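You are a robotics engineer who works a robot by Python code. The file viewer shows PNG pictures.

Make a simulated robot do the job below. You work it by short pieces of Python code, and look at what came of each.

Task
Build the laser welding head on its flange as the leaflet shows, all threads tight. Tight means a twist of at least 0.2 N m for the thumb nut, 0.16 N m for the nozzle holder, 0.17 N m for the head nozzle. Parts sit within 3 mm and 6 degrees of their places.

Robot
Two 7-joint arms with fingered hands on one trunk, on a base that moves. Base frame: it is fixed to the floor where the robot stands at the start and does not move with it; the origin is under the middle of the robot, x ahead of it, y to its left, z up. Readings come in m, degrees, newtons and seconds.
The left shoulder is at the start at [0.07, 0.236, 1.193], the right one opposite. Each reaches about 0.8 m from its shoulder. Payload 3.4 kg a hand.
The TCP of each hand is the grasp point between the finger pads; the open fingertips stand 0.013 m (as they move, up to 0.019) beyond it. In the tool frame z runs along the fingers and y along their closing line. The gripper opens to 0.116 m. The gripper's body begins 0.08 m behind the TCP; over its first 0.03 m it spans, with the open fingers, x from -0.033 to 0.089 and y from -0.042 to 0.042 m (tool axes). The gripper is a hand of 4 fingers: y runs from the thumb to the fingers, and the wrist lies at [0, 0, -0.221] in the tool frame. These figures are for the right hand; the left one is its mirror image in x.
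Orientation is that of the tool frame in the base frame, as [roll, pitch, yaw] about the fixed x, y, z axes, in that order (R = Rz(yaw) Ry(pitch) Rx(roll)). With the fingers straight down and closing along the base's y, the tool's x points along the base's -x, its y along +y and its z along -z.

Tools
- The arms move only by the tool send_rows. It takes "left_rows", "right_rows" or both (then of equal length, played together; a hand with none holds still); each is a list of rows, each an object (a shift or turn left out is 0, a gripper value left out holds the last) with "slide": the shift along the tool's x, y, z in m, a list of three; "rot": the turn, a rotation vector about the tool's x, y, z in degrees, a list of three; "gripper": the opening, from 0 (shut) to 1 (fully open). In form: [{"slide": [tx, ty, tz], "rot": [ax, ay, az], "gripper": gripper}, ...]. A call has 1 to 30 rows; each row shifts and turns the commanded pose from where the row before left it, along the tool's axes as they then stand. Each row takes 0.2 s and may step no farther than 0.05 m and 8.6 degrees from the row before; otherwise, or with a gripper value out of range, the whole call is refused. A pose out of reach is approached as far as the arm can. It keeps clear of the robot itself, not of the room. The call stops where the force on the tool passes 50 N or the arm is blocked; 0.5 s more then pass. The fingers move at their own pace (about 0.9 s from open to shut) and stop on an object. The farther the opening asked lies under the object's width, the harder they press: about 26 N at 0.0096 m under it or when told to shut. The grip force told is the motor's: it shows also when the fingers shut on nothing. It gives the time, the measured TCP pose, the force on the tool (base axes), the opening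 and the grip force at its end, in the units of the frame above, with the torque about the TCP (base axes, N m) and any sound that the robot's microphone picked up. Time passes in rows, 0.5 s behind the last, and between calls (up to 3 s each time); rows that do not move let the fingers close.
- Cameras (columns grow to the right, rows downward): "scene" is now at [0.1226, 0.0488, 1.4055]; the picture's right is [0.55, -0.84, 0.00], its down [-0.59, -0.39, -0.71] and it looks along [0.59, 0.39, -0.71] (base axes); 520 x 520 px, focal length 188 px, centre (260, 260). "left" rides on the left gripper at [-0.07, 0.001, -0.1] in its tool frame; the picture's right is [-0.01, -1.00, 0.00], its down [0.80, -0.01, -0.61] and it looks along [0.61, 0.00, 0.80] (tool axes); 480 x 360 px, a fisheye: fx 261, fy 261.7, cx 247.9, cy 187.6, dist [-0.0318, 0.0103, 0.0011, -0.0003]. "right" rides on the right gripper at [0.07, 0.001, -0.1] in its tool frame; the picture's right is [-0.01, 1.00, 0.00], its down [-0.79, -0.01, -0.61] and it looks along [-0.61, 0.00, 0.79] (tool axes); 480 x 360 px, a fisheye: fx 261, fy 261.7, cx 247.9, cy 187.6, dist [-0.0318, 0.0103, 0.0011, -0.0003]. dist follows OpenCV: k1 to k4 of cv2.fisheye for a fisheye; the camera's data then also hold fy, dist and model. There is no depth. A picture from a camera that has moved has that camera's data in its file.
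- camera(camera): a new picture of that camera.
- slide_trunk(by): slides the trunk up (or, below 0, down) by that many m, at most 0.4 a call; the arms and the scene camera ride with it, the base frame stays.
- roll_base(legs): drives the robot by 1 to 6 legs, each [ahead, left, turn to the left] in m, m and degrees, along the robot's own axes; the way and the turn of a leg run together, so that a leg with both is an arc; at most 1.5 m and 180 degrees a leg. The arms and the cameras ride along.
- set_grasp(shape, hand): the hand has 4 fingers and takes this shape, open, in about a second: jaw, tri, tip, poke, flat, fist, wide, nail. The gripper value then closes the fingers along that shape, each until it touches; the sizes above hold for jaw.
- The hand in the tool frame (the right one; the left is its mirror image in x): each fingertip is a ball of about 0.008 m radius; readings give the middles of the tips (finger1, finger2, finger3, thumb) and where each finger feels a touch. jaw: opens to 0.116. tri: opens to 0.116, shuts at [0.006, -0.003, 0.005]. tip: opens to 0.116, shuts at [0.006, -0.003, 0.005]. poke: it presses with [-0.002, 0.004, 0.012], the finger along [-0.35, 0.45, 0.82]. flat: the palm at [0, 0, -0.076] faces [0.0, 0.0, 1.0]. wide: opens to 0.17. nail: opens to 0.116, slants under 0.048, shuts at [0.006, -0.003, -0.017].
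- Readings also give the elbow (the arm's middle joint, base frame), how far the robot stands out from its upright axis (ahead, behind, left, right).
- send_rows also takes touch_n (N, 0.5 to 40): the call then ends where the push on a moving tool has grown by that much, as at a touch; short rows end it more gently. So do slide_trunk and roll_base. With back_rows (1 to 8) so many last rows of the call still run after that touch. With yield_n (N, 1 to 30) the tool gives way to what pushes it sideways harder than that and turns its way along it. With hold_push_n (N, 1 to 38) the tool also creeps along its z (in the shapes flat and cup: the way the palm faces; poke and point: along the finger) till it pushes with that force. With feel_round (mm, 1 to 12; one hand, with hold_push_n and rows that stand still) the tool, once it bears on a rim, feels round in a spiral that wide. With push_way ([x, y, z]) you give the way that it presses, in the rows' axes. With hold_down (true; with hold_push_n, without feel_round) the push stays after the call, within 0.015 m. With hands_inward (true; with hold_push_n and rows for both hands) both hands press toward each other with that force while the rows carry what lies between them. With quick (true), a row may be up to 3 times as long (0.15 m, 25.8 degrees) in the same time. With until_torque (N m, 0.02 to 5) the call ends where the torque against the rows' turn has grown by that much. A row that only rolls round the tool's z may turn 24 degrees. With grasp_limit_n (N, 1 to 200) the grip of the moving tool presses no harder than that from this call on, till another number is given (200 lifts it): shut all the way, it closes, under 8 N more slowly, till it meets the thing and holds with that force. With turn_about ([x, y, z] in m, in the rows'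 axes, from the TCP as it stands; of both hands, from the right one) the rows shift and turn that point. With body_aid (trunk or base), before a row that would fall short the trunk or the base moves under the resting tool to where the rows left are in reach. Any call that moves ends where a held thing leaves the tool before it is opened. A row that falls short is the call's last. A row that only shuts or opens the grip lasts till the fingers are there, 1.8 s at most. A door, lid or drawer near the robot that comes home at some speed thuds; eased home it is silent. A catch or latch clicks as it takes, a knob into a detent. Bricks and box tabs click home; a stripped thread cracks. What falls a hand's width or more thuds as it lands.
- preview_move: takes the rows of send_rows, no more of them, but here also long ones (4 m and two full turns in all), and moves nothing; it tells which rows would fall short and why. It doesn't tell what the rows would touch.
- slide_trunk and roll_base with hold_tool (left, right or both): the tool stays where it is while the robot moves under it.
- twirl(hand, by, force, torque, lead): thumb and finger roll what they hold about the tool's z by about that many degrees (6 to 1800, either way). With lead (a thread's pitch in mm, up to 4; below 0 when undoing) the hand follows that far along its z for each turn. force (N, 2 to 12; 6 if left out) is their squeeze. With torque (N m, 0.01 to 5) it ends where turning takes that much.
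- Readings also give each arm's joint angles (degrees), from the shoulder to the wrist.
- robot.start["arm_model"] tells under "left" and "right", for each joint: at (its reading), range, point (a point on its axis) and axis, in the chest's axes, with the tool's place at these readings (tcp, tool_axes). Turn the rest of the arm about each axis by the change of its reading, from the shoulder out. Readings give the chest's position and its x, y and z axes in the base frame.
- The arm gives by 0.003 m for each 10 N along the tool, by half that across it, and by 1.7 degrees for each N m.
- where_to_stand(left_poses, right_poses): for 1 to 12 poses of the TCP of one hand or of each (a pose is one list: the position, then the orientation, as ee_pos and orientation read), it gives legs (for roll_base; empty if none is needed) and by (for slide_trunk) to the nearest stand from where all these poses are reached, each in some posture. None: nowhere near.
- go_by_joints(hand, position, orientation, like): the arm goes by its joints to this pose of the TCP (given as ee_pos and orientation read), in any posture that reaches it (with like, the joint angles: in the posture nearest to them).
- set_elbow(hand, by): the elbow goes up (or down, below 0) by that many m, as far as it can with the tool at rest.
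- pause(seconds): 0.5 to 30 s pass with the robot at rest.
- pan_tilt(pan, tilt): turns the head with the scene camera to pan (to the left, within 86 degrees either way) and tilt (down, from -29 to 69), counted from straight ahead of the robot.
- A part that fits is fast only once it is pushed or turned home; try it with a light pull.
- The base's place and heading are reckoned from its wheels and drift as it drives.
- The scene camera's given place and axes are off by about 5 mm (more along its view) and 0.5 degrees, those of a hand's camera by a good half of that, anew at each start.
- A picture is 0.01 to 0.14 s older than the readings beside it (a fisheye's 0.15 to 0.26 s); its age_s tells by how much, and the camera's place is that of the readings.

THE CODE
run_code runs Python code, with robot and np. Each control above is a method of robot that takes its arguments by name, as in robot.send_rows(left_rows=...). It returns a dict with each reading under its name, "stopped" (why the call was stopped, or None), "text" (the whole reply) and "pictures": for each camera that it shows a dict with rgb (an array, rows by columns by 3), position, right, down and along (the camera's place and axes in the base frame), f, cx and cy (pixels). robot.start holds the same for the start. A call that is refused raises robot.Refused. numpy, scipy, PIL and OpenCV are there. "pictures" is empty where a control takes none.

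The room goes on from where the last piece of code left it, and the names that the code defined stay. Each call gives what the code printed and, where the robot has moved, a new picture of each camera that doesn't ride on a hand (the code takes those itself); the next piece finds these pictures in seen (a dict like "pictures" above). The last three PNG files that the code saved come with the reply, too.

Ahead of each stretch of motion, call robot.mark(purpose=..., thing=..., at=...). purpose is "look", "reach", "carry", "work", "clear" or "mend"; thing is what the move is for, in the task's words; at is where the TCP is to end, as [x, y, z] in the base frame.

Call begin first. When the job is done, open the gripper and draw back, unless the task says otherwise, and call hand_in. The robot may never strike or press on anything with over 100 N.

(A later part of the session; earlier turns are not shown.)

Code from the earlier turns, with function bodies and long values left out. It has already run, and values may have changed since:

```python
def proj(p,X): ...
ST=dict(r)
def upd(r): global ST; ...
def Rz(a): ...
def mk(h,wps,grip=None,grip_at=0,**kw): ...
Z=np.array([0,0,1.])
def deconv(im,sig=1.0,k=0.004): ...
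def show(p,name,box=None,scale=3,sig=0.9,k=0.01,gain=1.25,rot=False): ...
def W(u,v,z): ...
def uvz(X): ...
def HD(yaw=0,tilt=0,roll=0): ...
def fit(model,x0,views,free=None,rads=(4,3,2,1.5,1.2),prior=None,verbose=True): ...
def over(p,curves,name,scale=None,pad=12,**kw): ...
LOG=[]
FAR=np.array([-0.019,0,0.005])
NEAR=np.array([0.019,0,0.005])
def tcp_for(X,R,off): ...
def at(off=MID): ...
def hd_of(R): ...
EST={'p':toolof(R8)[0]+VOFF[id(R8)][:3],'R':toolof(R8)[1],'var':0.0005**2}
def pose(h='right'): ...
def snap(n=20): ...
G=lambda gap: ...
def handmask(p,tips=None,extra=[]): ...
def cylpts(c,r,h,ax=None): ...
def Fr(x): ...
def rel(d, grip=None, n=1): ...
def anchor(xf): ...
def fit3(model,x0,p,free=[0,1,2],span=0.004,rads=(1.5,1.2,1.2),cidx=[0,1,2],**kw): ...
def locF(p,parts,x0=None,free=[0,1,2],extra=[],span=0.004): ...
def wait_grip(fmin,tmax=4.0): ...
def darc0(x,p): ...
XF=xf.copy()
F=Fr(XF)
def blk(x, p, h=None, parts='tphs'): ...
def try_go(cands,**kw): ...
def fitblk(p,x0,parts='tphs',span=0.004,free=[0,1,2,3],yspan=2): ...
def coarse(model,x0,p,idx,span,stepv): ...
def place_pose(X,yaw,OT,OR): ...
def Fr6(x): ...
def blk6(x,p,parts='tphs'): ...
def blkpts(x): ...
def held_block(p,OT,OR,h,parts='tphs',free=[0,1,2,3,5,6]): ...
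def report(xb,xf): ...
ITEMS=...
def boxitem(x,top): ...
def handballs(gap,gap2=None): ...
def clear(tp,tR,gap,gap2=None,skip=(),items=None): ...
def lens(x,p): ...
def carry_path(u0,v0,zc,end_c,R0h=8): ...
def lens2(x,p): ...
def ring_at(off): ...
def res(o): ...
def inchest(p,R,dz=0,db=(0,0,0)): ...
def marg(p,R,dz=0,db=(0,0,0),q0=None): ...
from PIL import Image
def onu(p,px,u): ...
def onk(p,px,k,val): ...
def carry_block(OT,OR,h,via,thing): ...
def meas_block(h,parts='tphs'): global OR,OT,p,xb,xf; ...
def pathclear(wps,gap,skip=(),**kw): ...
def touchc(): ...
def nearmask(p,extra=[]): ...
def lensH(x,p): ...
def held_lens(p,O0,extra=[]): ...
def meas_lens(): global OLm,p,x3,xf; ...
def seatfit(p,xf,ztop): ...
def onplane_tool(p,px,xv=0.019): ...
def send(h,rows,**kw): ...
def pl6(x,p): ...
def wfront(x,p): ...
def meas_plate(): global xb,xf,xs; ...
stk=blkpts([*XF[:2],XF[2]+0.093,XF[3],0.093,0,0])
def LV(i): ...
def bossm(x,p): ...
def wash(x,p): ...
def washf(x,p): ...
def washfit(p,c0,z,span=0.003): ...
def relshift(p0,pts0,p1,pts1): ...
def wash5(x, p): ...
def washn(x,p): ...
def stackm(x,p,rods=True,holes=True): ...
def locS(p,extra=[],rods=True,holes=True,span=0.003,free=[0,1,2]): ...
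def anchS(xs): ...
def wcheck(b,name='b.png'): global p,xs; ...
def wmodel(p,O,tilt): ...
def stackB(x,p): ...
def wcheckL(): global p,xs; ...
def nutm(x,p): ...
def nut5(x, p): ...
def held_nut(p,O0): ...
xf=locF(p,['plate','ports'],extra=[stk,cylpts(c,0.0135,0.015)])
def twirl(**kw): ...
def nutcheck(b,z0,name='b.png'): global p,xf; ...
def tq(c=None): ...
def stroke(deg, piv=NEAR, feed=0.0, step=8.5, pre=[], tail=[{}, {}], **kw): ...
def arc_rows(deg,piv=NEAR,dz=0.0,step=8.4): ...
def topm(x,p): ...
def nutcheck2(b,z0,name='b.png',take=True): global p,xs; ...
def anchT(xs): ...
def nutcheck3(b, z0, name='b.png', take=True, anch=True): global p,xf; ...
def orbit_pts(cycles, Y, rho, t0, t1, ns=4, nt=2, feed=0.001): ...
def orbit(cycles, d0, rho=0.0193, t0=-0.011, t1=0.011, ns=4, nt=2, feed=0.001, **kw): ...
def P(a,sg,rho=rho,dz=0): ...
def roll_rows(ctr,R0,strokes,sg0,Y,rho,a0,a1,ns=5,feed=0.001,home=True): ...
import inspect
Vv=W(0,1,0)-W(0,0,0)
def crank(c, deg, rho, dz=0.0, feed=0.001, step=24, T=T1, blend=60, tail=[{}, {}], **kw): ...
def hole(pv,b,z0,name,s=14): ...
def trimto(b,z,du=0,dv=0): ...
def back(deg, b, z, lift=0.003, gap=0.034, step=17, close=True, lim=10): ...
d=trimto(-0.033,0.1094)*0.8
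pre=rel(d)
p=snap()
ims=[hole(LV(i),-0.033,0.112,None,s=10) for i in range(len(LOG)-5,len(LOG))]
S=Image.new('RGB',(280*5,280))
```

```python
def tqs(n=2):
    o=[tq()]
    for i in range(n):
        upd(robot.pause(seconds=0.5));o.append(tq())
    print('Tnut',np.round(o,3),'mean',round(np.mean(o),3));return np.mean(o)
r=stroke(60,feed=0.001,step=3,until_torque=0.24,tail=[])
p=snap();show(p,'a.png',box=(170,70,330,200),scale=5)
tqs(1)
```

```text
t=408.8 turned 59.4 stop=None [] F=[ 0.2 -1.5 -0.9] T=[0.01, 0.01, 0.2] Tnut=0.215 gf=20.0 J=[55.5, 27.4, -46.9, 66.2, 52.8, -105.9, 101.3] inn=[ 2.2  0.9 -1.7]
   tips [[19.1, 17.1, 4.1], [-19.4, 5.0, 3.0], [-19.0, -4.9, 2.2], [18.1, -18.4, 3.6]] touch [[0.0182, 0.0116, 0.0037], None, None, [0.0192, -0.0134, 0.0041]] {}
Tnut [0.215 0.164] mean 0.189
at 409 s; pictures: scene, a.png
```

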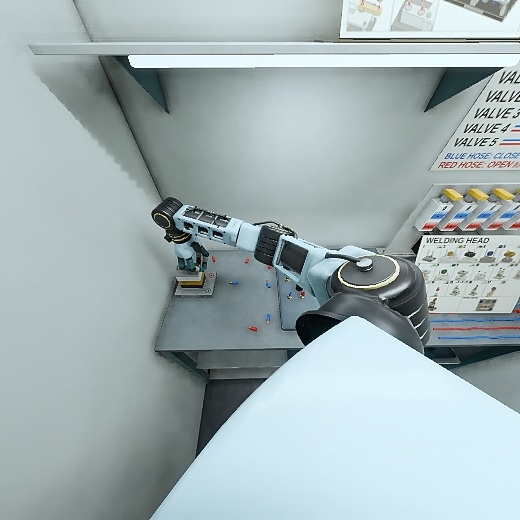

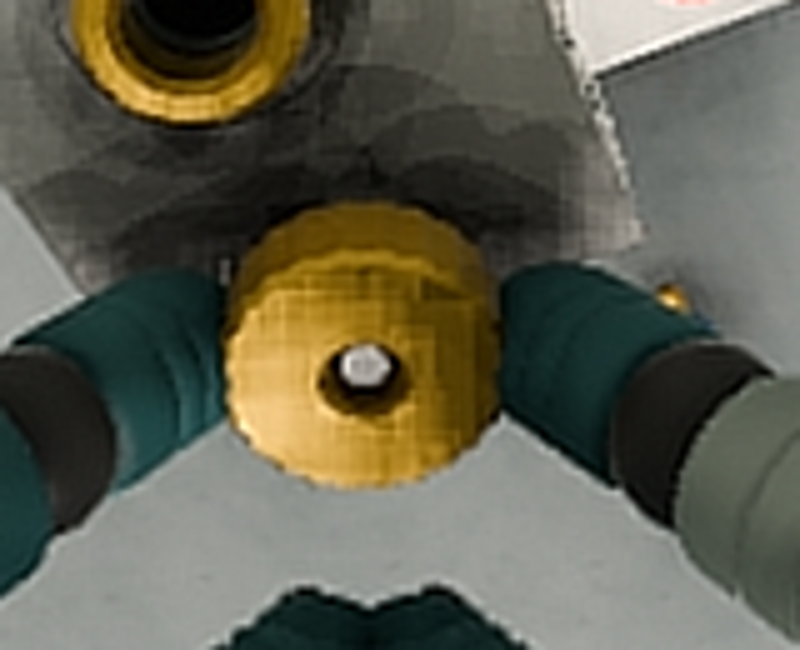

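```python
import cv2
def face(pv,c,n=140,half=0.014):
    g=np.linspace(-half,half,n);uu,vv=np.meshgrid(g,g)
    P=np.array([W(c[0]-b_,c[1]-a_,c[2]) for a_,b_ in zip(uu.ravel(),vv.ravel())])
    q=proj(pv,P).reshape(n,n,2).astype(np.float32)
    d=deconv(pv['f32'],0.9,0.02).astype(np.float32)
    return cv2.remap(d,q[...,0],q[...,1],cv2.INTER_CUBIC)
def nutface(i,b=-0.033,z=0.112):
    pv=LV(i);pv['mask']=nearmask(pv);c=uvz(F(0,b,z))
    x=coarse(nutm,c,pv,[0,1],[0.002,0.002],[0.0004]*2)
    x=fit(nutm,x,[pv],free=[0,1],rads=(1.5,1.2,1.2))
    f=face(pv,x).mean(2);f=(f-cv2.GaussianBlur(f,(0,0),6))/cv2.GaussianBlur(f,(0,0),6)
    return f
fs=[nutface(i) for i in range(len(LOG)-6,len(LOG))]
S=Image.new('L',(420*3,420*2))
for k,f in enumerate(fs):S.paste(Image.fromarray(np.clip(128+f*700,0,255).astype(np.uint8)).resize((420,420),Image.BICUBIC),(420*(k%3),420*(k//3)))
S.save('a.png')
```

```text
med|res| 0.33 n 48 / 77
  med|res| 0.24 n 60 / 77
  med|res| 0.23 n 45 / 77
  med|res| 0.24 n 50 / 77
  med|res| 0.2 n 47 / 77
  med|res| 0.2 n 45 / 77
at 409 s; pictures: a.png
```

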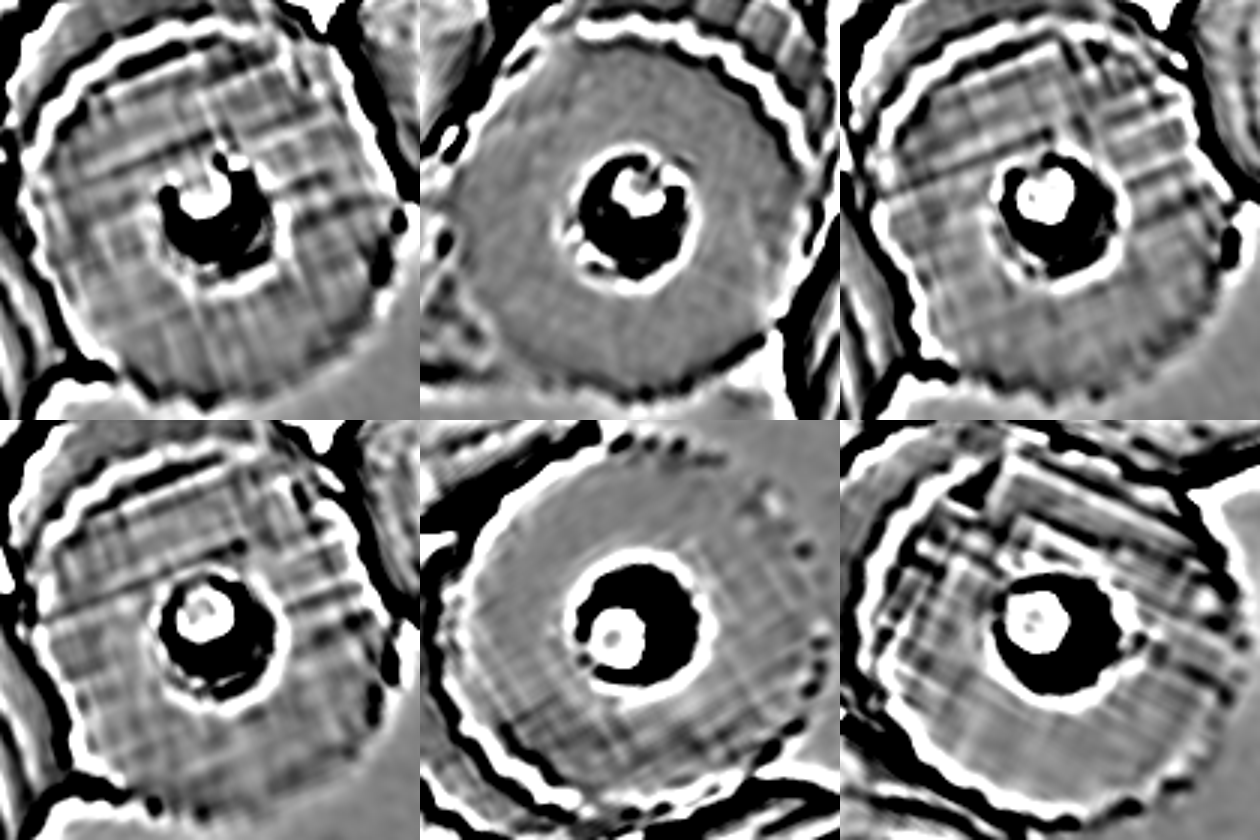

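```python
r=send('right',[{'gripper':0.0},{},{}],grasp_limit_n=26)
print(round(tq(),3))
r=stroke(30,feed=0.001,step=2.5,until_torque=0.14,tail=[])
p=snap();show(p,'a.png',box=(170,70,330,200),scale=5)
tqs(2)
```

```text
t=410.6 stop=None F=[0.6, -2.5, -0.3] T=[0.01, 0.0, 0.17] gap=0.0144 gf=25.7 J=[55.5, 27.4, -47.0, 66.1, 52.8, -105.9, 101.2] elb=[0.58 0.27 1.2 ]
   n 3 tcp [0.665  0.5273 1.0058] inn [ 2.   0.3 -1.6] hd [-116.52    8.07    0.69] tips [[19.1, 17.1, 4.1], [-18.7, 4.0, 2.6], [-19.0, -4.9, 2.2], [18.1, -18.4, 3.6]]
   left_mean force : [-0.06, 0.02, 0.01]
   right_mean force : [0.68, -1.88, -0.24]
   right_touch : [[0.0177, 0.0118, 0.0036], None, None, [0.0199, -0.0124, 0.0044]]
0.188
t=413.7 turned 30.1 stop=None [] F=[ 0.5 -0.4 -0.2] T=[0.0, 0.03, 0.24] Tnut=0.251 gf=26.1 J=[52.9, 25.2, -40.2, 65.4, 50.9, -107.2, 129.0] inn=[ 0.8 -0.5 -0.2]
   tips [[19.1, 17.1, 4.1], [-18.7, 4.0, 2.6], [-19.0, -4.9, 2.2], [19.4, -17.9, 4.2]] touch [[0.0188, 0.0119, 0.0031], None, None, [0.0191, -0.0126, 0.0037]] {}
Tnut [0.251 0.26  0.268] mean 0.259
at 415 s; pictures: scene, a.png
```

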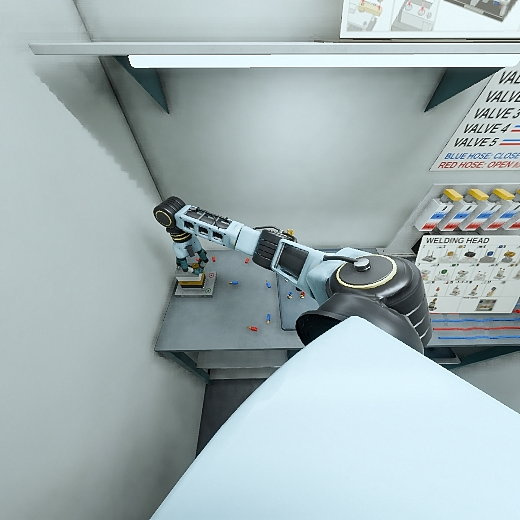

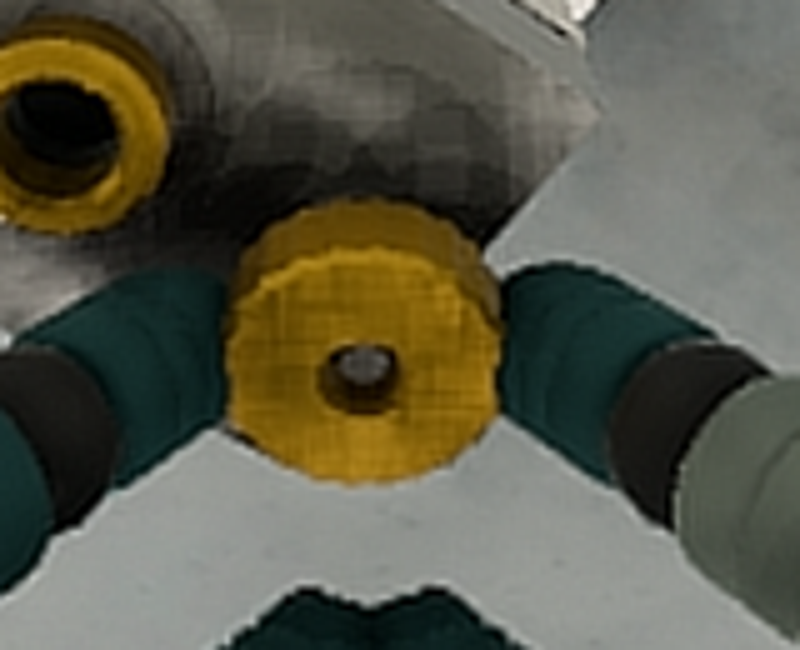

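```python
def fi(a,b,r_,top):
    q=uvz(F(a,b,top));return (q[0],q[1],r_,q[2])
STK={'boss':[fi(0,0,0.0099,0.1013)],'nutR':[fi(0,-0.033,0.013,0.112)],
     'plate':[fi(a,b,0.003,0.0932) for a in np.linspace(-0.024,0.024,13) for b in np.linspace(-0.039,0.039,21)]}
q0=None
for lean in (30,40,45,50,55,60):
    row=[]
    for hd in (10,20,25,30,35,40,90,140,145,150,155,160,170):
        R=HD(hd,lean);tp=tcp_for(F(0,0.033,0.109),R,NEAR)
        c=clear(tp,R,0.033,items=STK);m,q=marg(tp,R,q0=[60,30,-55,70,60,-70,-hd+0])
        row.append(f"{hd}:{c[0][0][:5]}{c[0][1]:.0f}/m{m}")
    print(lean,' '.join(row))
print()
for lean in (10,20,30,45):
    row=[]
    for hd in (-90,-75,-60,-45,-30,-15,0,15,30,60,90):
        R=HD(hd,lean);tp=tcp_for(W(0.798,0.035,0.8655),R,NEAR)
        c=clear(tp,R,0.036,skip=('nutB',));c2=clear(tp,R,0.026,0.0,skip=('nutB',));c=min(c[0],c2[0],key=lambda t:t[1]);m,q=marg(tp,R,q0=[50,20,-40,60,30,-70,-hd+0])
        row.append(f"{hd}:{c[0][:5]}{c[1]:.0f}/m{m}")
    print(lean,' '.join(row))
```

```text
30 10:wallL-6/m33 20:wallL-6/m36 25:wallL-5/m38 30:wallL-4/m40 35:wallL-3/m41 40:wallL-1/m43 90:plate8/m55 140:wallL-1/m0 145:wallL-3/m-30 150:wallL-4/m-66 155:wallL-5/m-107 160:wallL-6/m-113 170:wallL-6/m-165
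40 10:wallL-4/m29 20:wallL-3/m34 25:wallL-1/m36 30:wallL0/m39 35:wallL2/m42 40:wallL5/m45 90:plate8/m60 140:wallL5/m-36 145:wallL2/m-81 150:wallL0/m-94 155:wallL-1/m-107 160:wallL-3/m-115 170:wallL-4/m-153
45 10:wallL-3/m27 20:wallL-1/m32 25:wallL1/m35 30:boss3/m39 35:boss4/m42 40:boss6/m46 90:plate8/m58 140:boss5/m-60 145:boss4/m-107 150:boss2/m-122 155:wallL1/m-115 160:wallL-1/m-124 170:wallL-3/m-165
50 10:wallL-2/m25 20:boss0/m31 25:boss1/m35 30:boss3/m39 35:boss4/m43 40:boss5/m46 90:plate8/m56 140:boss5/m-90 145:boss4/m-87 150:boss2/m-133 155:boss1/m-112 160:boss0/m-129 170:wallB-4/m-173
55 10:wallL-2/m23 20:boss0/m30 25:boss1/m34 30:boss2/m39 35:nutR3/m44 40:nutR4/m45 90:plate8/m55 140:nutR4/m-102 145:nutR3/m-132 150:boss2/m-153 155:wallB-4/m-116 160:wallB-10/m-133 170:wallB-17/m-179
60 10:wallL-1/m23 20:boss0/m31 25:nutR0/m35 30:nutR0/m40 35:nutR1/m45 40:nutR2/m44 90:plate8/m52 140:nutR2/m-89 145:nutR1/m-147 150:wallB-7/m-160 155:wallB-15/m-146 160:wallB-21/m-136 170:wallB-29/m-184

10 -90:wheel20/m59 -75:wheel11/m58 -60:wheel0/m56 -45:wheel-9/m55 -30:wheel-11/m55 -15:wheel-6/m54 0:wheel-5/m50 15:wheel-11/m43 30:wheel-10/m37 60:wheel-4/m21 90:wheel-10/m-44
20 -90:wheel17/m54 -75:wheel6/m60 -60:wheel-4/m56 -45:wheel-11/m53 -30:wheel-8/m51 -15:wheel-4/m50 0:wheel-7/m16 15:wheel-10/m32 30:wheel-8/m49 60:wheel-3/m-3 90:wheel-8/m-53
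30 -90:arm-11/m43 -75:arm1/m51 -60:wheel-8/m59 -45:wheel-12/m54 -30:wheel-10/m51 -15:wheel-1/m49 0:wheel-7/m48 15:wheel-9/m48 30:wheel-6/m49 60:wheel-1/m54 90:wheel-8/m-109
45 -90:arm-60/m31 -75:arm-23/m37 -60:wheel-12/m45 -45:wheel-11/m53 -30:wheel-7/m49 -15:wheel0/m48 0:wheel-3/m50 15:wheel-4/m50 30:wheel0/m51 60:wheel5/m54 90:wheel-2/m-249
at 415 s; pictures: none, as the robot has not moved
```

```python
for lean in (20,35,45,50):
    q=np.array([60,30,-55,70,60,-70,-90.])
    print('lean',lean)
    for hd in (90,100,110,120,130,140,145):
        R=HD(hd,lean);tp=tcp_for(F(0,0.033,0.109),R,NEAR)
        m,q=marg(tp,R,q0=q);print('  ',hd,m,q,clear(tp,R,0.033,items=STK))
```

```text
lean 20
   90 46 [  66.   35.  -70.   69.   73.  -69. -100.] [('plate', np.float64(7.8)), ('wallL', np.float64(15.0))]
   100 46 [  67.   34.  -71.   66.   78.  -69. -113.] [('plate', np.float64(7.8)), ('wallL', np.float64(11.3))]
   110 44 [  68.   33.  -71.   62.   82.  -71. -126.] [('plate', np.float64(7.8)), ('wallL', np.float64(8.0))]
   120 33 [  69.   31.  -70.   57.   85.  -73. -139.] [('wallL', np.float64(1.6)), ('plate', np.float64(7.8))]
   130 21 [  70.   29.  -70.   52.   87.  -76. -151.] [('wallL', np.float64(-3.3)), ('plate', np.float64(7.8))]
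   140 8 [  71.   25.  -70.   46.   89.  -80. -164.] [('wallL', np.float64(-6.8)), ('boss', np.float64(5.5))]
   145 2 [  71.   24.  -70.   42.   89.  -82. -170.] [('wallL', np.float64(-7.9)), ('boss', np.float64(3.8))]
lean 35
   90 60 [  54.   44.  -60.   81.   71.  -55. -101.] [('plate', np.float64(7.8)), ('wallL', np.float64(19.6))]
   100 55 [  55.   43.  -60.   76.   80.  -57. -117.] [('plate', np.float64(7.8)), ('wallL', np.float64(15.8))]
   110 39 [  55.   40.  -56.   70.   85.  -63. -133.] [('plate', np.float64(7.8)), ('wallL', np.float64(13.1))]
   120 24 [  57.   36.  -54.   62.   88.  -69. -148.] [('plate', np.float64(7.8)), ('wallL', np.float64(11.5))]
   130 11 [  60.   31.  -53.   52.   90.  -76. -161.] [('wallL', np.float64(6.9)), ('plate', np.float64(7.8))]
   140 -16 [  64.   25.  -53.   39.   91.  -83. -172.] [('wallL', np.float64(1.8)), ('boss', np.float64(5.5))]
   145 -52 [  68.   21.  -53.   29.   91.  -86. -172.] [('wallL', np.float64(-0.2)), ('boss', np.float64(3.8))]
lean 45
   90 58 [  46.   48.  -55.   86.   72.  -43. -104.] [('plate', np.float64(7.8)), ('wallL', np.float64(23.8))]
   100 47 [  45.   45.  -50.   80.   83.  -50. -125.] [('plate', np.float64(7.8)), ('wallL', np.float64(20.0))]
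   110 31 [  44.   39.  -42.   72.   87.  -60. -141.] [('plate', np.float64(7.8)), ('boss', np.float64(16.2))]
   120 16 [  48.   34.  -39.   61.   90.  -70. -156.] [('plate', np.float64(7.8)), ('boss', np.float64(12.2))]
   130 3 [  54.   29.  -40.   48.   91.  -78. -169.] [('plate', np.float64(7.8)), ('boss', np.float64(8.4))]
   140 -60 [  63.   21.  -41.   28.   91.  -87. -172.] [('boss', np.float64(5.2)), ('plate', np.float64(7.8))]
   145 -107 [  67.   17.  -42.   18.   89.  -90. -172.] [('boss', np.float64(3.8)), ('wallL', np.float64(5.1))]
lean 50
   90 56 [  43.   50.  -54.   88.   75.  -37. -107.] [('plate', np.float64(7.8)), ('nutR', np.float64(22.8))]
   100 42 [  39.   45.  -43.   81.   85.  -47. -130.] [('plate', np.float64(7.8)), ('boss', np.float64(19.8))]
   110 26 [  39.   37.  -34.   72.   88.  -60. -146.] [('plate', np.float64(7.8)), ('boss', np.float64(15.8))]
   120 12 [  44.   32.  -32.   60.   90.  -71. -160.] [('plate', np.float64(7.8)), ('boss', np.float64(11.7))]
   130 -8 [  52.   27.  -33.   45.   92.  -80. -172.] [('plate', np.float64(7.8)), ('boss', np.float64(7.9))]
   140 -90 [  65.   18.  -36.   17.   90.  -89. -172.] [('boss', np.float64(4.7)), ('nutR', np.float64(6.4))]
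   145 -83 [  68.   17.  -37.   14.   89.  -92. -172.] [('boss', np.float64(3.5)), ('nutR', np.float64(5.2))]
at 415 s; pictures: none, as the robot has not moved
```

```python
def clr(tp,R,g1,g2):
    hb=handballs(g1,g2);Pw=uvz(tp+hb[:,:3]@R.T);d=0.668-Pw[:,1]-hb[:,3]
    return round(d[:64].min()*1e3,1),round(d[64:].min()*1e3,1)
for lean in (-3,0,3):
    print('lean',lean,[ (hd,clr(tcp_for(F(0,0.033,0.110),HD(hd,lean),FAR),HD(hd,lean),0.033,0.033)) for hd in (25,30,35,40,45,90)])
for lean in (40,45,50,55):
    print('NEAR lean',lean,[ (hd,clr(tcp_for(F(0,0.033,0.110),HD(hd,lean),NEAR),HD(hd,lean),0.032,0.032)[0]) for hd in (25,30,35,40,45,90)])
print(uvz(F(0,0.033,0.11)))
```

```text
lean -3 [(25, (np.float64(-0.2), np.float64(1.7))), (30, (np.float64(1.7), np.float64(2.3))), (35, (np.float64(4.0), np.float64(2.8))), (40, (np.float64(6.5), np.float64(3.3))), (45, (np.float64(9.4), np.float64(3.7))), (90, (np.float64(42.7), np.float64(5.8)))]
lean 0 [(25, (np.float64(0.7), np.float64(6.7))), (30, (np.float64(2.7), np.float64(8.2))), (35, (np.float64(5.1), np.float64(9.6))), (40, (np.float64(7.8), np.float64(10.9))), (45, (np.float64(10.8), np.float64(12.1))), (90, (np.float64(46.7), np.float64(17.7)))]
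lean 3 [(25, (np.float64(1.5), np.float64(11.7))), (30, (np.float64(3.7), np.float64(14.1))), (35, (np.float64(6.2), np.float64(16.4))), (40, (np.float64(9.1), np.float64(18.5))), (45, (np.float64(12.2), np.float64(20.5))), (90, (np.float64(48.7), np.float64(29.5)))]
NEAR lean 40 [(25, np.float64(-1.0)), (30, np.float64(0.7)), (35, np.float64(2.7)), (40, np.float64(5.0)), (45, np.float64(7.7)), (90, np.float64(21.6))]
NEAR lean 45 [(25, np.float64(1.0)), (30, np.float64(3.0)), (35, np.float64(5.4)), (40, np.float64(8.0)), (45, np.float64(11.0)), (90, np.float64(23.8))]
NEAR lean 50 [(25, np.float64(2.9)), (30, np.float64(5.3)), (35, np.float64(8.0)), (40, np.float64(11.0)), (45, np.float64(14.3)), (90, np.float64(26.3))]
NEAR lean 55 [(25, np.float64(4.9)), (30, np.float64(7.7)), (35, np.float64(10.7)), (40, np.float64(14.0)), (45, np.float64(17.6)), (90, np.float64(28.9))]
[0.6738416  0.60931512 1.00106418]
at 415 s; pictures: none, as the robot has not moved
```

```python
p0,R0=pose()
Rp=HD(-88,20)
hov=tcp_for(W(0.798,0.035,0.8655+0.022),Rp,NEAR)
wps=[(p0+Z*0.03,R0),(W(0.67,0.42,1.05),HD(-125,10)),(W(0.68,0.10,0.99),HD(-92,17)),(tcp_for(W(0.775,0.03,0.925),Rp,NEAR),Rp),(hov,Rp)]
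print(pathclear(wps,0.036))
rows=mk('right',wps);print(len(rows),robot.preview_move(right_rows=rows)['text'][:100])
```

```text
('nutB', np.float64(13.4))
21 every row is in reach
right fingertips at the last pose, as now bent (base frame): [[0.768, 0.264, 0
at 415 s; pictures: scene
```

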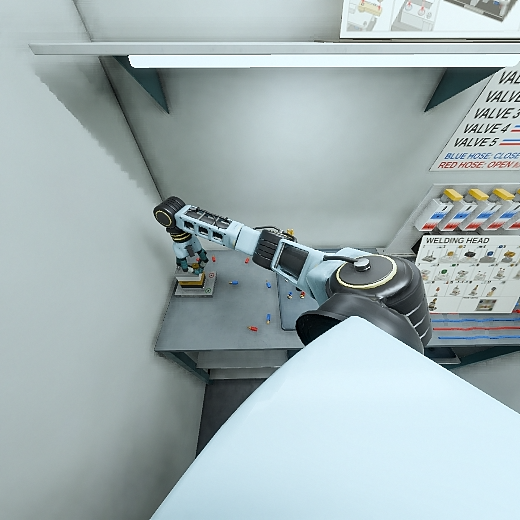

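```python
robot.mark(purpose='reach',thing='second thumb nut',at=hov.tolist())
rows=mk('right',wps,grip=G(0.036),grip_at=3)
r=send('right',[{'gripper':G(0.031)}]+rows+[{},{}])
print(pathclear([(hov-Z*0.022,Rp)],0.036,skip=('nutB',)))
p=snap();p['mask']=handmask(p)
x=coarse(nutm,np.array([0.798,0.035,0.870]),p,[0,1],[0.005,0.005],[0.0005]*2);x=fit(nutm,x,[p],free=[0,1],rads=(2,1.5,1.2));print(x)
over(p,nutm(x,p),'b.png',pad=30);show(p,'a.png',scale=2);xB=x.copy()
```

```text
t=420.9 stop=None F=[0.6, 0.5, -0.1] T=[0.02, -0.01, 0.0] gap=0.036 gf=0.2 J=[25.4, 89.9, -70.0, 73.5, 84.4, -58.4, 39.3] elb=[0.58 0.01 1.31]
   n 24 tcp [0.7944 0.0174 0.8995] inn [-4.2 -1.4  0.8] hd [-88.6   19.95   0.17] tips [[18.6, 25.9, 4.3], [-19.5, 25.8, 5.2], [-18.8, -25.6, 5.0], [18.8, -26.6, 4.0]]
   left_mean force : [-0.13, -0.25, 0.04]
   right_mean force : [0.33, 0.09, -0.53]
('wheel', np.float64(17.5))
  med|res| 0.25 n 69 / 77
[0.79575121 0.03423422 0.87      ]
at 421 s; pictures: scene, b.png, a.png
```

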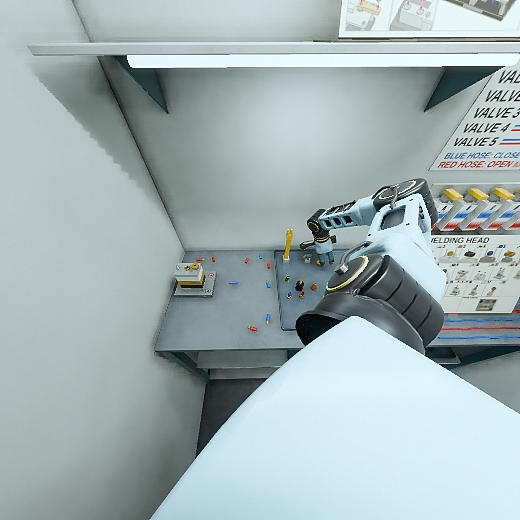

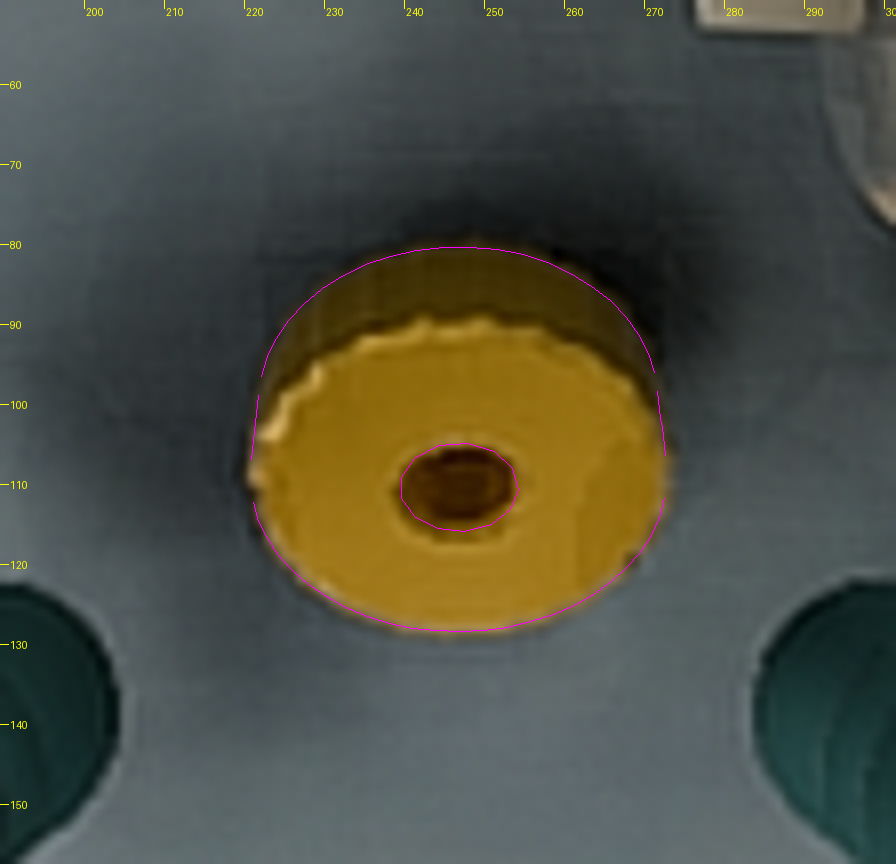

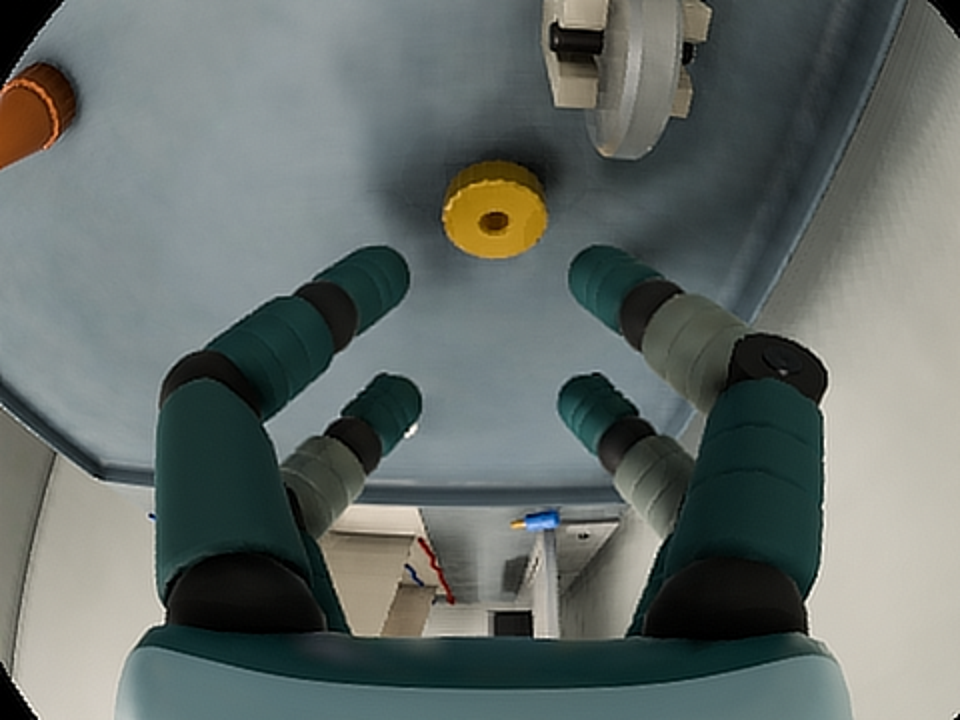

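```python
p0,R0=pose();tg=tcp_for(W(xB[0],xB[1],0.8660),R0,NEAR)
robot.mark(purpose='reach',thing='second thumb nut',at=tg.tolist())
d=tg-p0
r=send('right',rel(d*np.array([1,1,0.5]))+rel(Z*d[2]*0.35)+rel(Z*d[2]*0.15)+[{},{}])
p=snap();p['mask']=nearmask(p)
x=coarse(nutm,xB,p,[0,1,2],[0.002,0.002,0.001],[0.0004]*3);x=fit(nutm,x,[p],free=[0,1,2],rads=(1.5,1.2,1.2),prior=lambda y:np.array([(y[2]-0.870)*1000]));print(x,'NEAR-nut',(at(NEAR)-x)*1e3)
over(p,nutm(x,p),'b.png',pad=30)
```

```text
t=422.0 stop=None F=[0.7, 0.5, 0.1] T=[0.02, 0.0, -0.02] gap=0.036 gf=0.1 J=[24.8, 85.8, -70.3, 69.0, 83.7, -57.0, 38.7] elb=[0.58 0.02 1.29]
   n 5 tcp [0.7965 0.0184 0.8769] inn [ 0.8  0.7 -0.5] hd [-88.61  19.93   0.18] tips [[18.6, 25.9, 4.3], [-19.5, 25.8, 5.2], [-18.8, -25.6, 5.0], [18.8, -26.6, 4.0]]
   left_mean force : [0.49, -0.05, -0.15]
   right_mean force : [-0.22, -0.1, -0.22]
  med|res| 0.28 n 70 / 77
[0.79704447 0.03512769 0.87090787] NEAR-nut [-0.87950324 -0.54248789 -5.13953599]
at 422 s; pictures: scene, b.png
```

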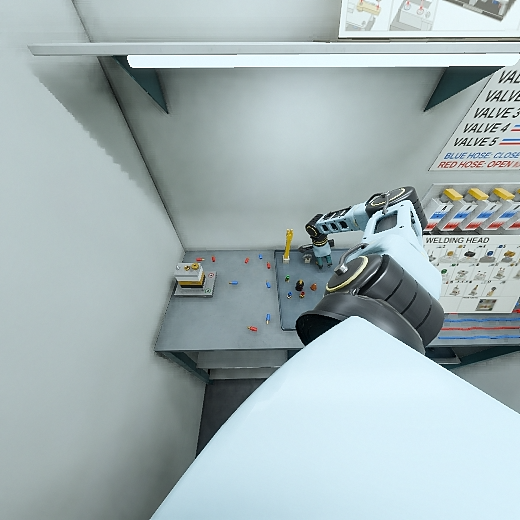

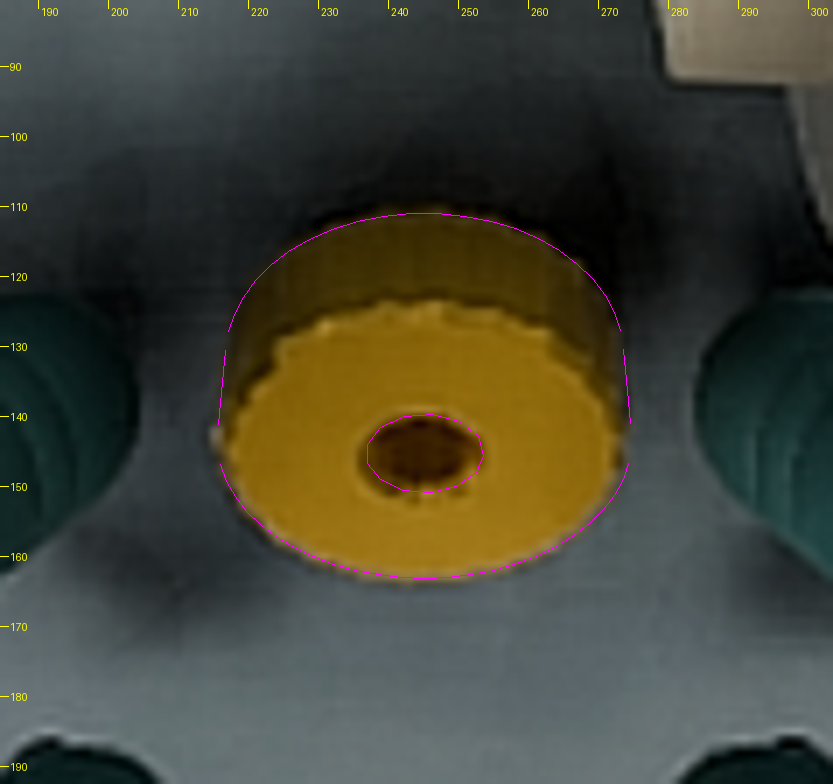

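```python
r=send('right',rel(W(0.0006,0.0003,0.0006)-W(0,0,0),grip=0.0)+[{},{},{}],grasp_limit_n=12)
wait_grip(11,2)
robot.mark(purpose='carry',thing='second thumb nut',at=(EST['p']+Z*0.03).tolist())
r=send('right',rel(Z*0.006)+rel(Z*0.012)+rel(Z*0.012)+[{}])
p=snap();tp,tR=pose();O0=tR.T@(W(x[0],x[1],x[2]+0.03)-tp);print(O0)
x5=held_nut(p,O0);print(x5);over(p,nut5(x5,p),'b.png',pad=30)
```

```text
t=424.1 stop=None F=[-0.2, -0.1, 0.6] T=[0.03, -0.01, 0.01] gap=0.0127 gf=11.8 J=[24.8, 85.8, -70.3, 69.1, 83.6, -57.0, 38.7] elb=[0.58 0.02 1.29]
   n 4 tcp [0.7971 0.0188 0.8773] inn [-0.2  0.2 -0.7] hd [-88.61  19.92   0.18] tips [[19.0, 20.6, 3.6], [-19.1, 7.4, 4.7], [-19.1, -5.8, 5.8], [18.3, -17.1, 4.6]]
   left_mean force : [0.03, 0.08, -0.12]
   right_mean force : [-0.12, -0.15, 0.0]
   right_touch : [[0.0176, 0.014, 0.005], None, None, [0.0204, -0.0108, 0.0042]]
  grip 11.8 gap 0.0127 t 0.0 tips [[19.0, 20.6, 3.6], [-19.1, 7.4, 4.7], [-19.1, -5.8, 5.8], [18.3, -17.1, 4.6]] touch [[0.0176, 0.014, 0.005], None, None, [0.0204, -0.0108, 0.0042]] F [-0.2, -0.1, 0.6]
t=425.3 stop=None F=[-0.3, 0.1, 0.0] T=[-0.02, -0.01, -0.05] gap=0.0145 gf=12.2 J=[25.5, 90.8, -69.1, 74.4, 84.4, -59.3, 39.2] elb=[0.57 0.01 1.31]
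   n 4 tcp [0.7972 0.0189 0.9073] inn [ 0.4  0.5 -0.1] hd [-88.59  19.89   0.24] tips [[19.6, 19.7, 3.9], [-19.1, 4.9, 3.7], [-19.5, -5.1, 4.3], [18.7, -16.9, 3.9]]
   right_touch : [[0.0174, 0.0138, 0.0037], None, None, [0.0185, -0.0108, 0.0028]]
[0.01740057 0.00026264 0.00047579]
  med|res| 0.24 n 68 / 90
[0.01737322 0.00140443 0.00027404 0.24608484 0.        ]
at 425 s; pictures: scene, b.png
```

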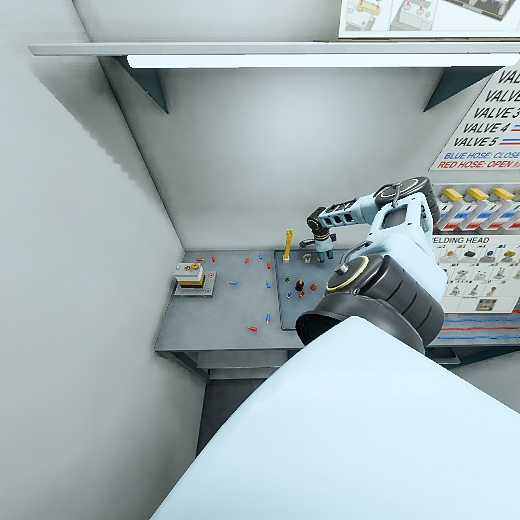

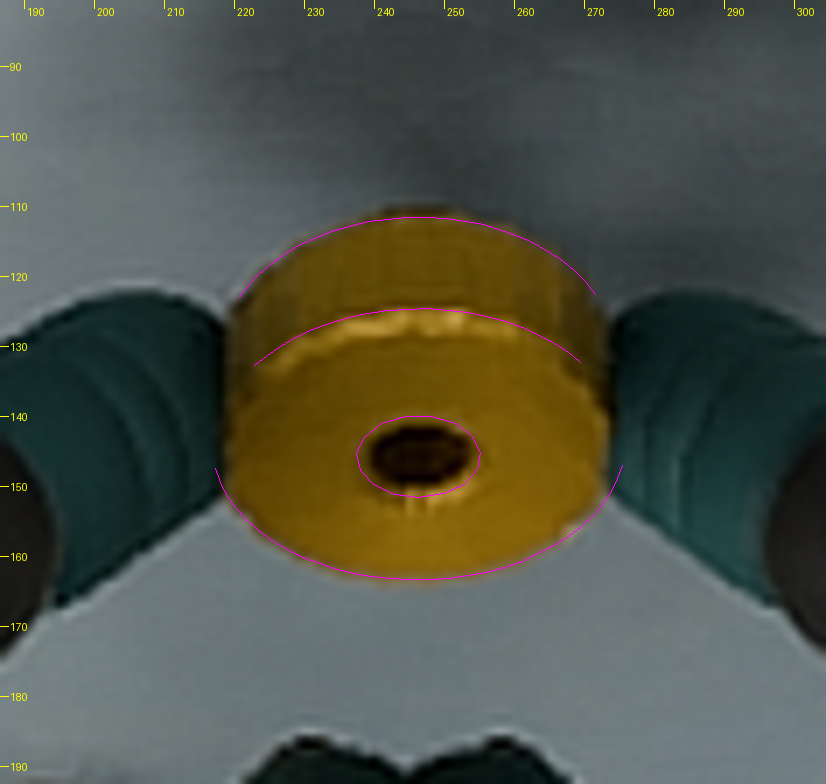

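```python
ON=x5[:3].copy()
ITEMS.pop('nutB',None);ITEMS.update(STK)
p0,R0=pose();lean=hd_of(R0)[1]
Rl=Rz(106-hd_of(R0)[0])@R0
hov=tcp_for(F(0,0.033,0.131),Rl,ON)
Rr=lambda h:Rz(h-hd_of(R0)[0])@R0
wps=[(W(0.74,0.02,0.95),Rr(-78)),(W(0.67,0.14,1.03),Rr(-35)),(W(0.66,0.36,1.06),Rr(35)),(W(0.67,0.54,1.06),Rr(95)),(hov+Z*0.012-Vv*0.008,Rl),(hov,Rl)]
print(pathclear(wps,0.026,ang=11))
rows=mk('right',wps,ang=11);print(len(rows));o=robot.preview_move(right_rows=rows)['text'];print(o[:100])
if 'every row is in reach' in o:
    robot.mark(purpose='carry',thing='second thumb nut',at=hov.tolist())
    r=send('right',rows+[{},{}],quick=True)
    p=snap();show(p,'a.png',scale=2.5)
    x5=held_nut(p,ON);print(x5);over(p,nut5(x5,p),'b.png',pad=30)
```

```text
('wallL', np.float64(10.1))
23
every row is in reach
right fingertips at the last pose, as now bent (base frame): [[0.459, 0.767, 1
t=431.2 stop=None F=[-0.3, 0.2, -0.8] T=[-0.01, -0.01, 0.04] gap=0.0141 gf=12.1 J=[59.1, 29.1, -50.1, 63.9, 66.5, -80.5, -122.6] elb=[0.58 0.27 1.22]
   n 25 tcp [0.6711 0.6265 1.0277] inn [ 0.5  1.6 -0.7] hd [105.89  19.91   0.3 ] tips [[18.8, 18.0, 3.7], [-19.1, 4.9, 3.7], [-19.5, -5.1, 4.3], [18.8, -17.8, 3.8]]
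   left_mean force : [-0.2, 0.16, -0.15]
   right_mean force : [0.09, 0.08, -0.8]
   right_touch : [[0.019, 0.0125, 0.0038], None, None, [0.0189, -0.0135, 0.0036]]
  med|res| 0.16 n 67 / 90
[0.0177762  0.00011665 0.00128866 0.07852055 0.        ]
at 431 s; pictures: scene, a.png, b.png
```

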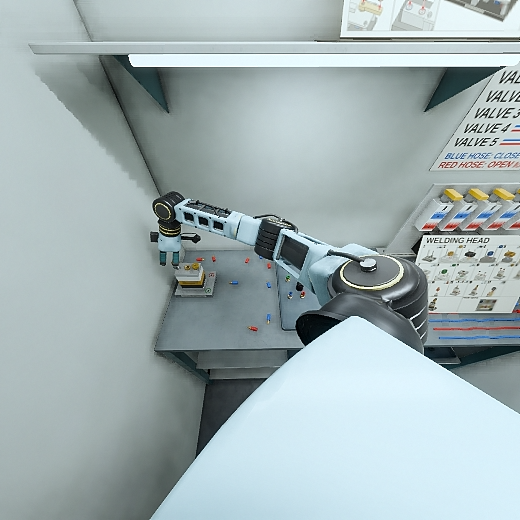

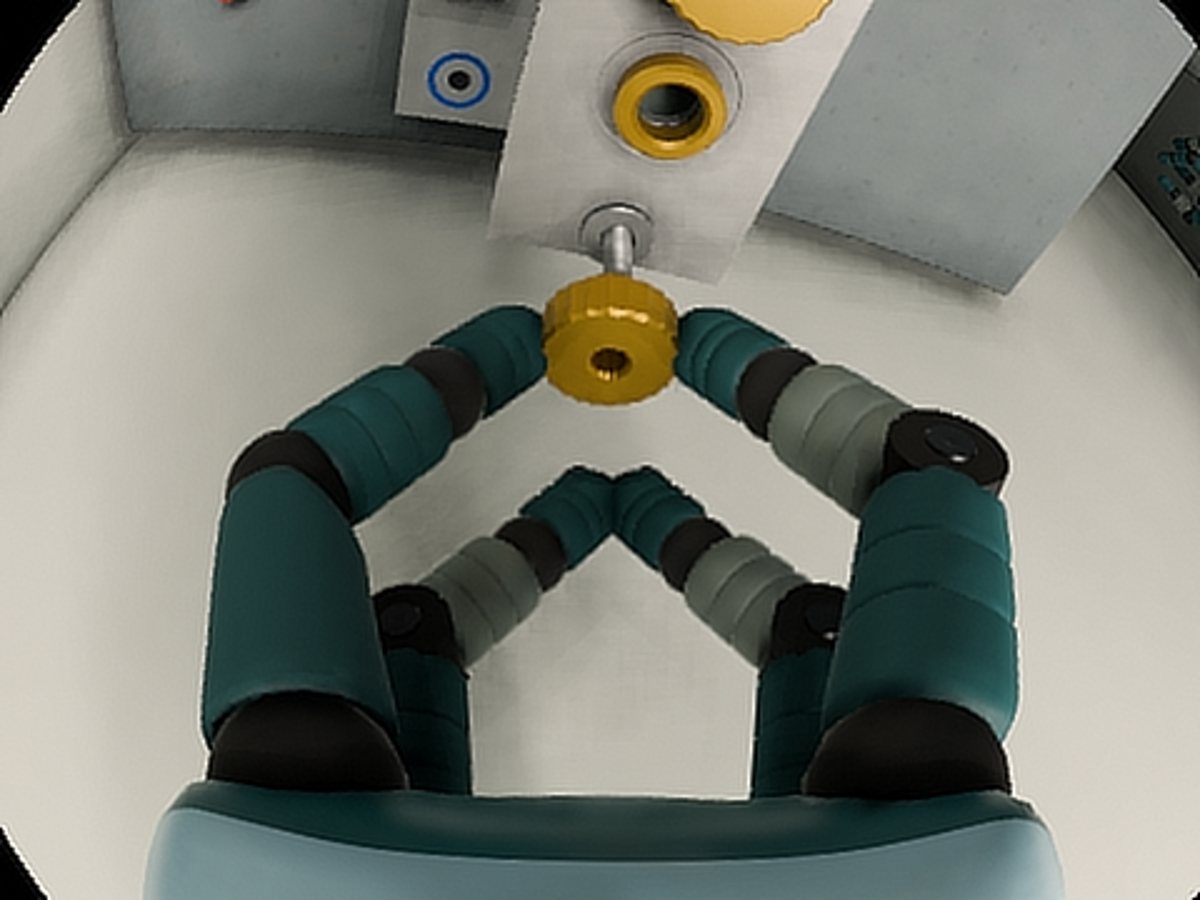

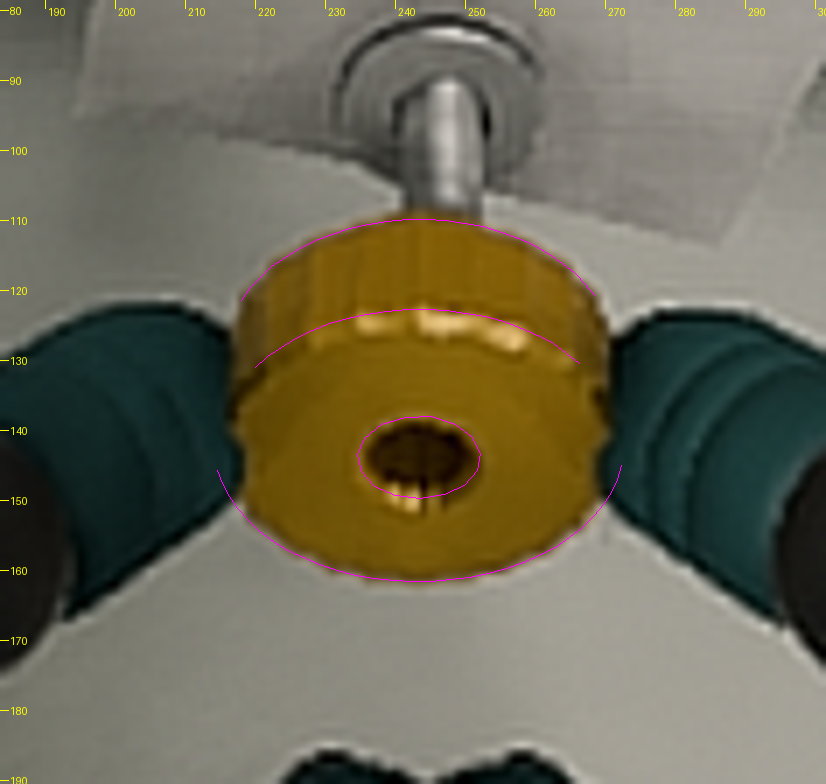

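```python
ON=x5[:3].copy();tp,tR=pose();cn=tp+tR@ON
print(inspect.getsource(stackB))
p['mask']=handmask(p,extra=[cylpts(cn,0.014,0.016),cylpts(F(0,-0.033,0.112),0.014,0.017)]);xf=fit3(stackB,XF,p,span=0.003)
print('stackB',(xf-XF)*1e3);over(p,stackB(xf,p),'b.png',pad=10)
xf2=locF(p,['plate','ports','sock'],extra=[stk,cylpts(cn,0.014,0.016)],span=0.002);print('locF',(xf2-XF)*1e3)
print('nut rel rod',(uvz(cn)-uvz(Fr(xf)(0,0.033,0)))*1e3,(uvz(cn)-uvz(Fr(xf2)(0,0.033,0)))*1e3)
```

```text
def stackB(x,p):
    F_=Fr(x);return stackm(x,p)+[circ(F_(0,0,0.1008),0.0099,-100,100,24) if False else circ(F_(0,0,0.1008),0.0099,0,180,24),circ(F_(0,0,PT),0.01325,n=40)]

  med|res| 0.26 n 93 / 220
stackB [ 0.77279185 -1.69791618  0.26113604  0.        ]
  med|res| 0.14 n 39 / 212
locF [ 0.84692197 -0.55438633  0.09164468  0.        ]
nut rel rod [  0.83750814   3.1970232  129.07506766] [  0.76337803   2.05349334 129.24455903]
at 431 s; pictures: b.png
```

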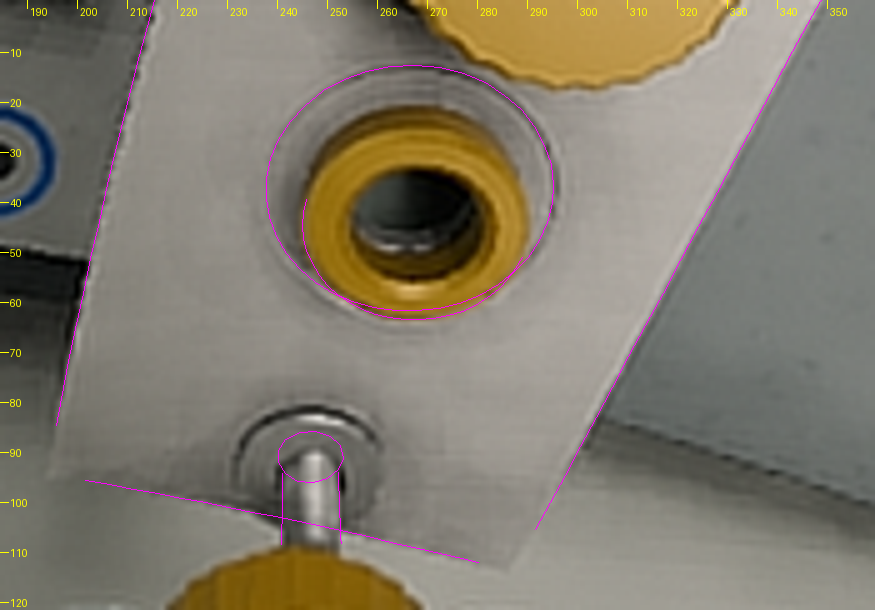

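```python
xf=(xf+np.array([0,0.0005,0,0])+xf2)/2;anchor(xf)
tp,tR=pose();d=F(0,0.033,0.128)-(tp+tR@ON);print(uvz(d)*1e3)
robot.mark(purpose='carry',thing='second thumb nut',at=(tp+d-Z*0.0116).tolist())
r=send('right',rel(d)+[{}]+rel(-Z*0.006,n=4)+rel(-Z*0.0085,n=4),touch_n=3.0)
print('nut',(at(ON)-uvz(F(0,0.033,0)))*1e3)
p=snap();show(p,'a.png',box=(170,40,330,200),scale=5)
x5=held_nut(p,ON);print(x5)
```

```text
anchor shift mm [-0.81  0.88 -0.18]
[-0.80044309 -2.37525827 -1.15981334]
t=433.2 stop=stopped in row 7 (right hand): the force on the tool changed by as much as was asked; the commanded pose now lies on the row's line, as far along as the tool got F=[0.4, 0.0, 1.0] T=[0.0, 0.03, 0.0] gap=0.0133 gf=12.2 J=[58.3, 29.6, -50.0, 64.7, 66.5, -80.1, -122.6] elb=[0.58 0.27 1.21]
   n 10 tcp [0.6705 0.6244 1.0231] inn [ 1.  -0.6 11.3] hd [105.62  19.94   0.4 ] tips [[19.2, 15.7, 2.7], [-19.3, 3.8, 4.2], [-19.3, -4.4, 4.1], [18.9, -16.0, 3.7]]
   right_touch : [[0.0182, 0.0119, 0.0028], None, None, [0.0196, -0.0131, 0.0027]]
   stopped in row 7 (right hand) : the force on the tool changed by as much as was asked; the commanded pose now lies on the row's line, as far along as the tool got
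nut [  0.96055926  -0.65747689 124.75054327]
  med|res| 0.35 n 58 / 90
[ 1.86407022e-02  7.50172345e-05 -1.05660147e-03  3.33430538e-01
  0.00000000e+00]
at 433 s; pictures: scene, a.png
```

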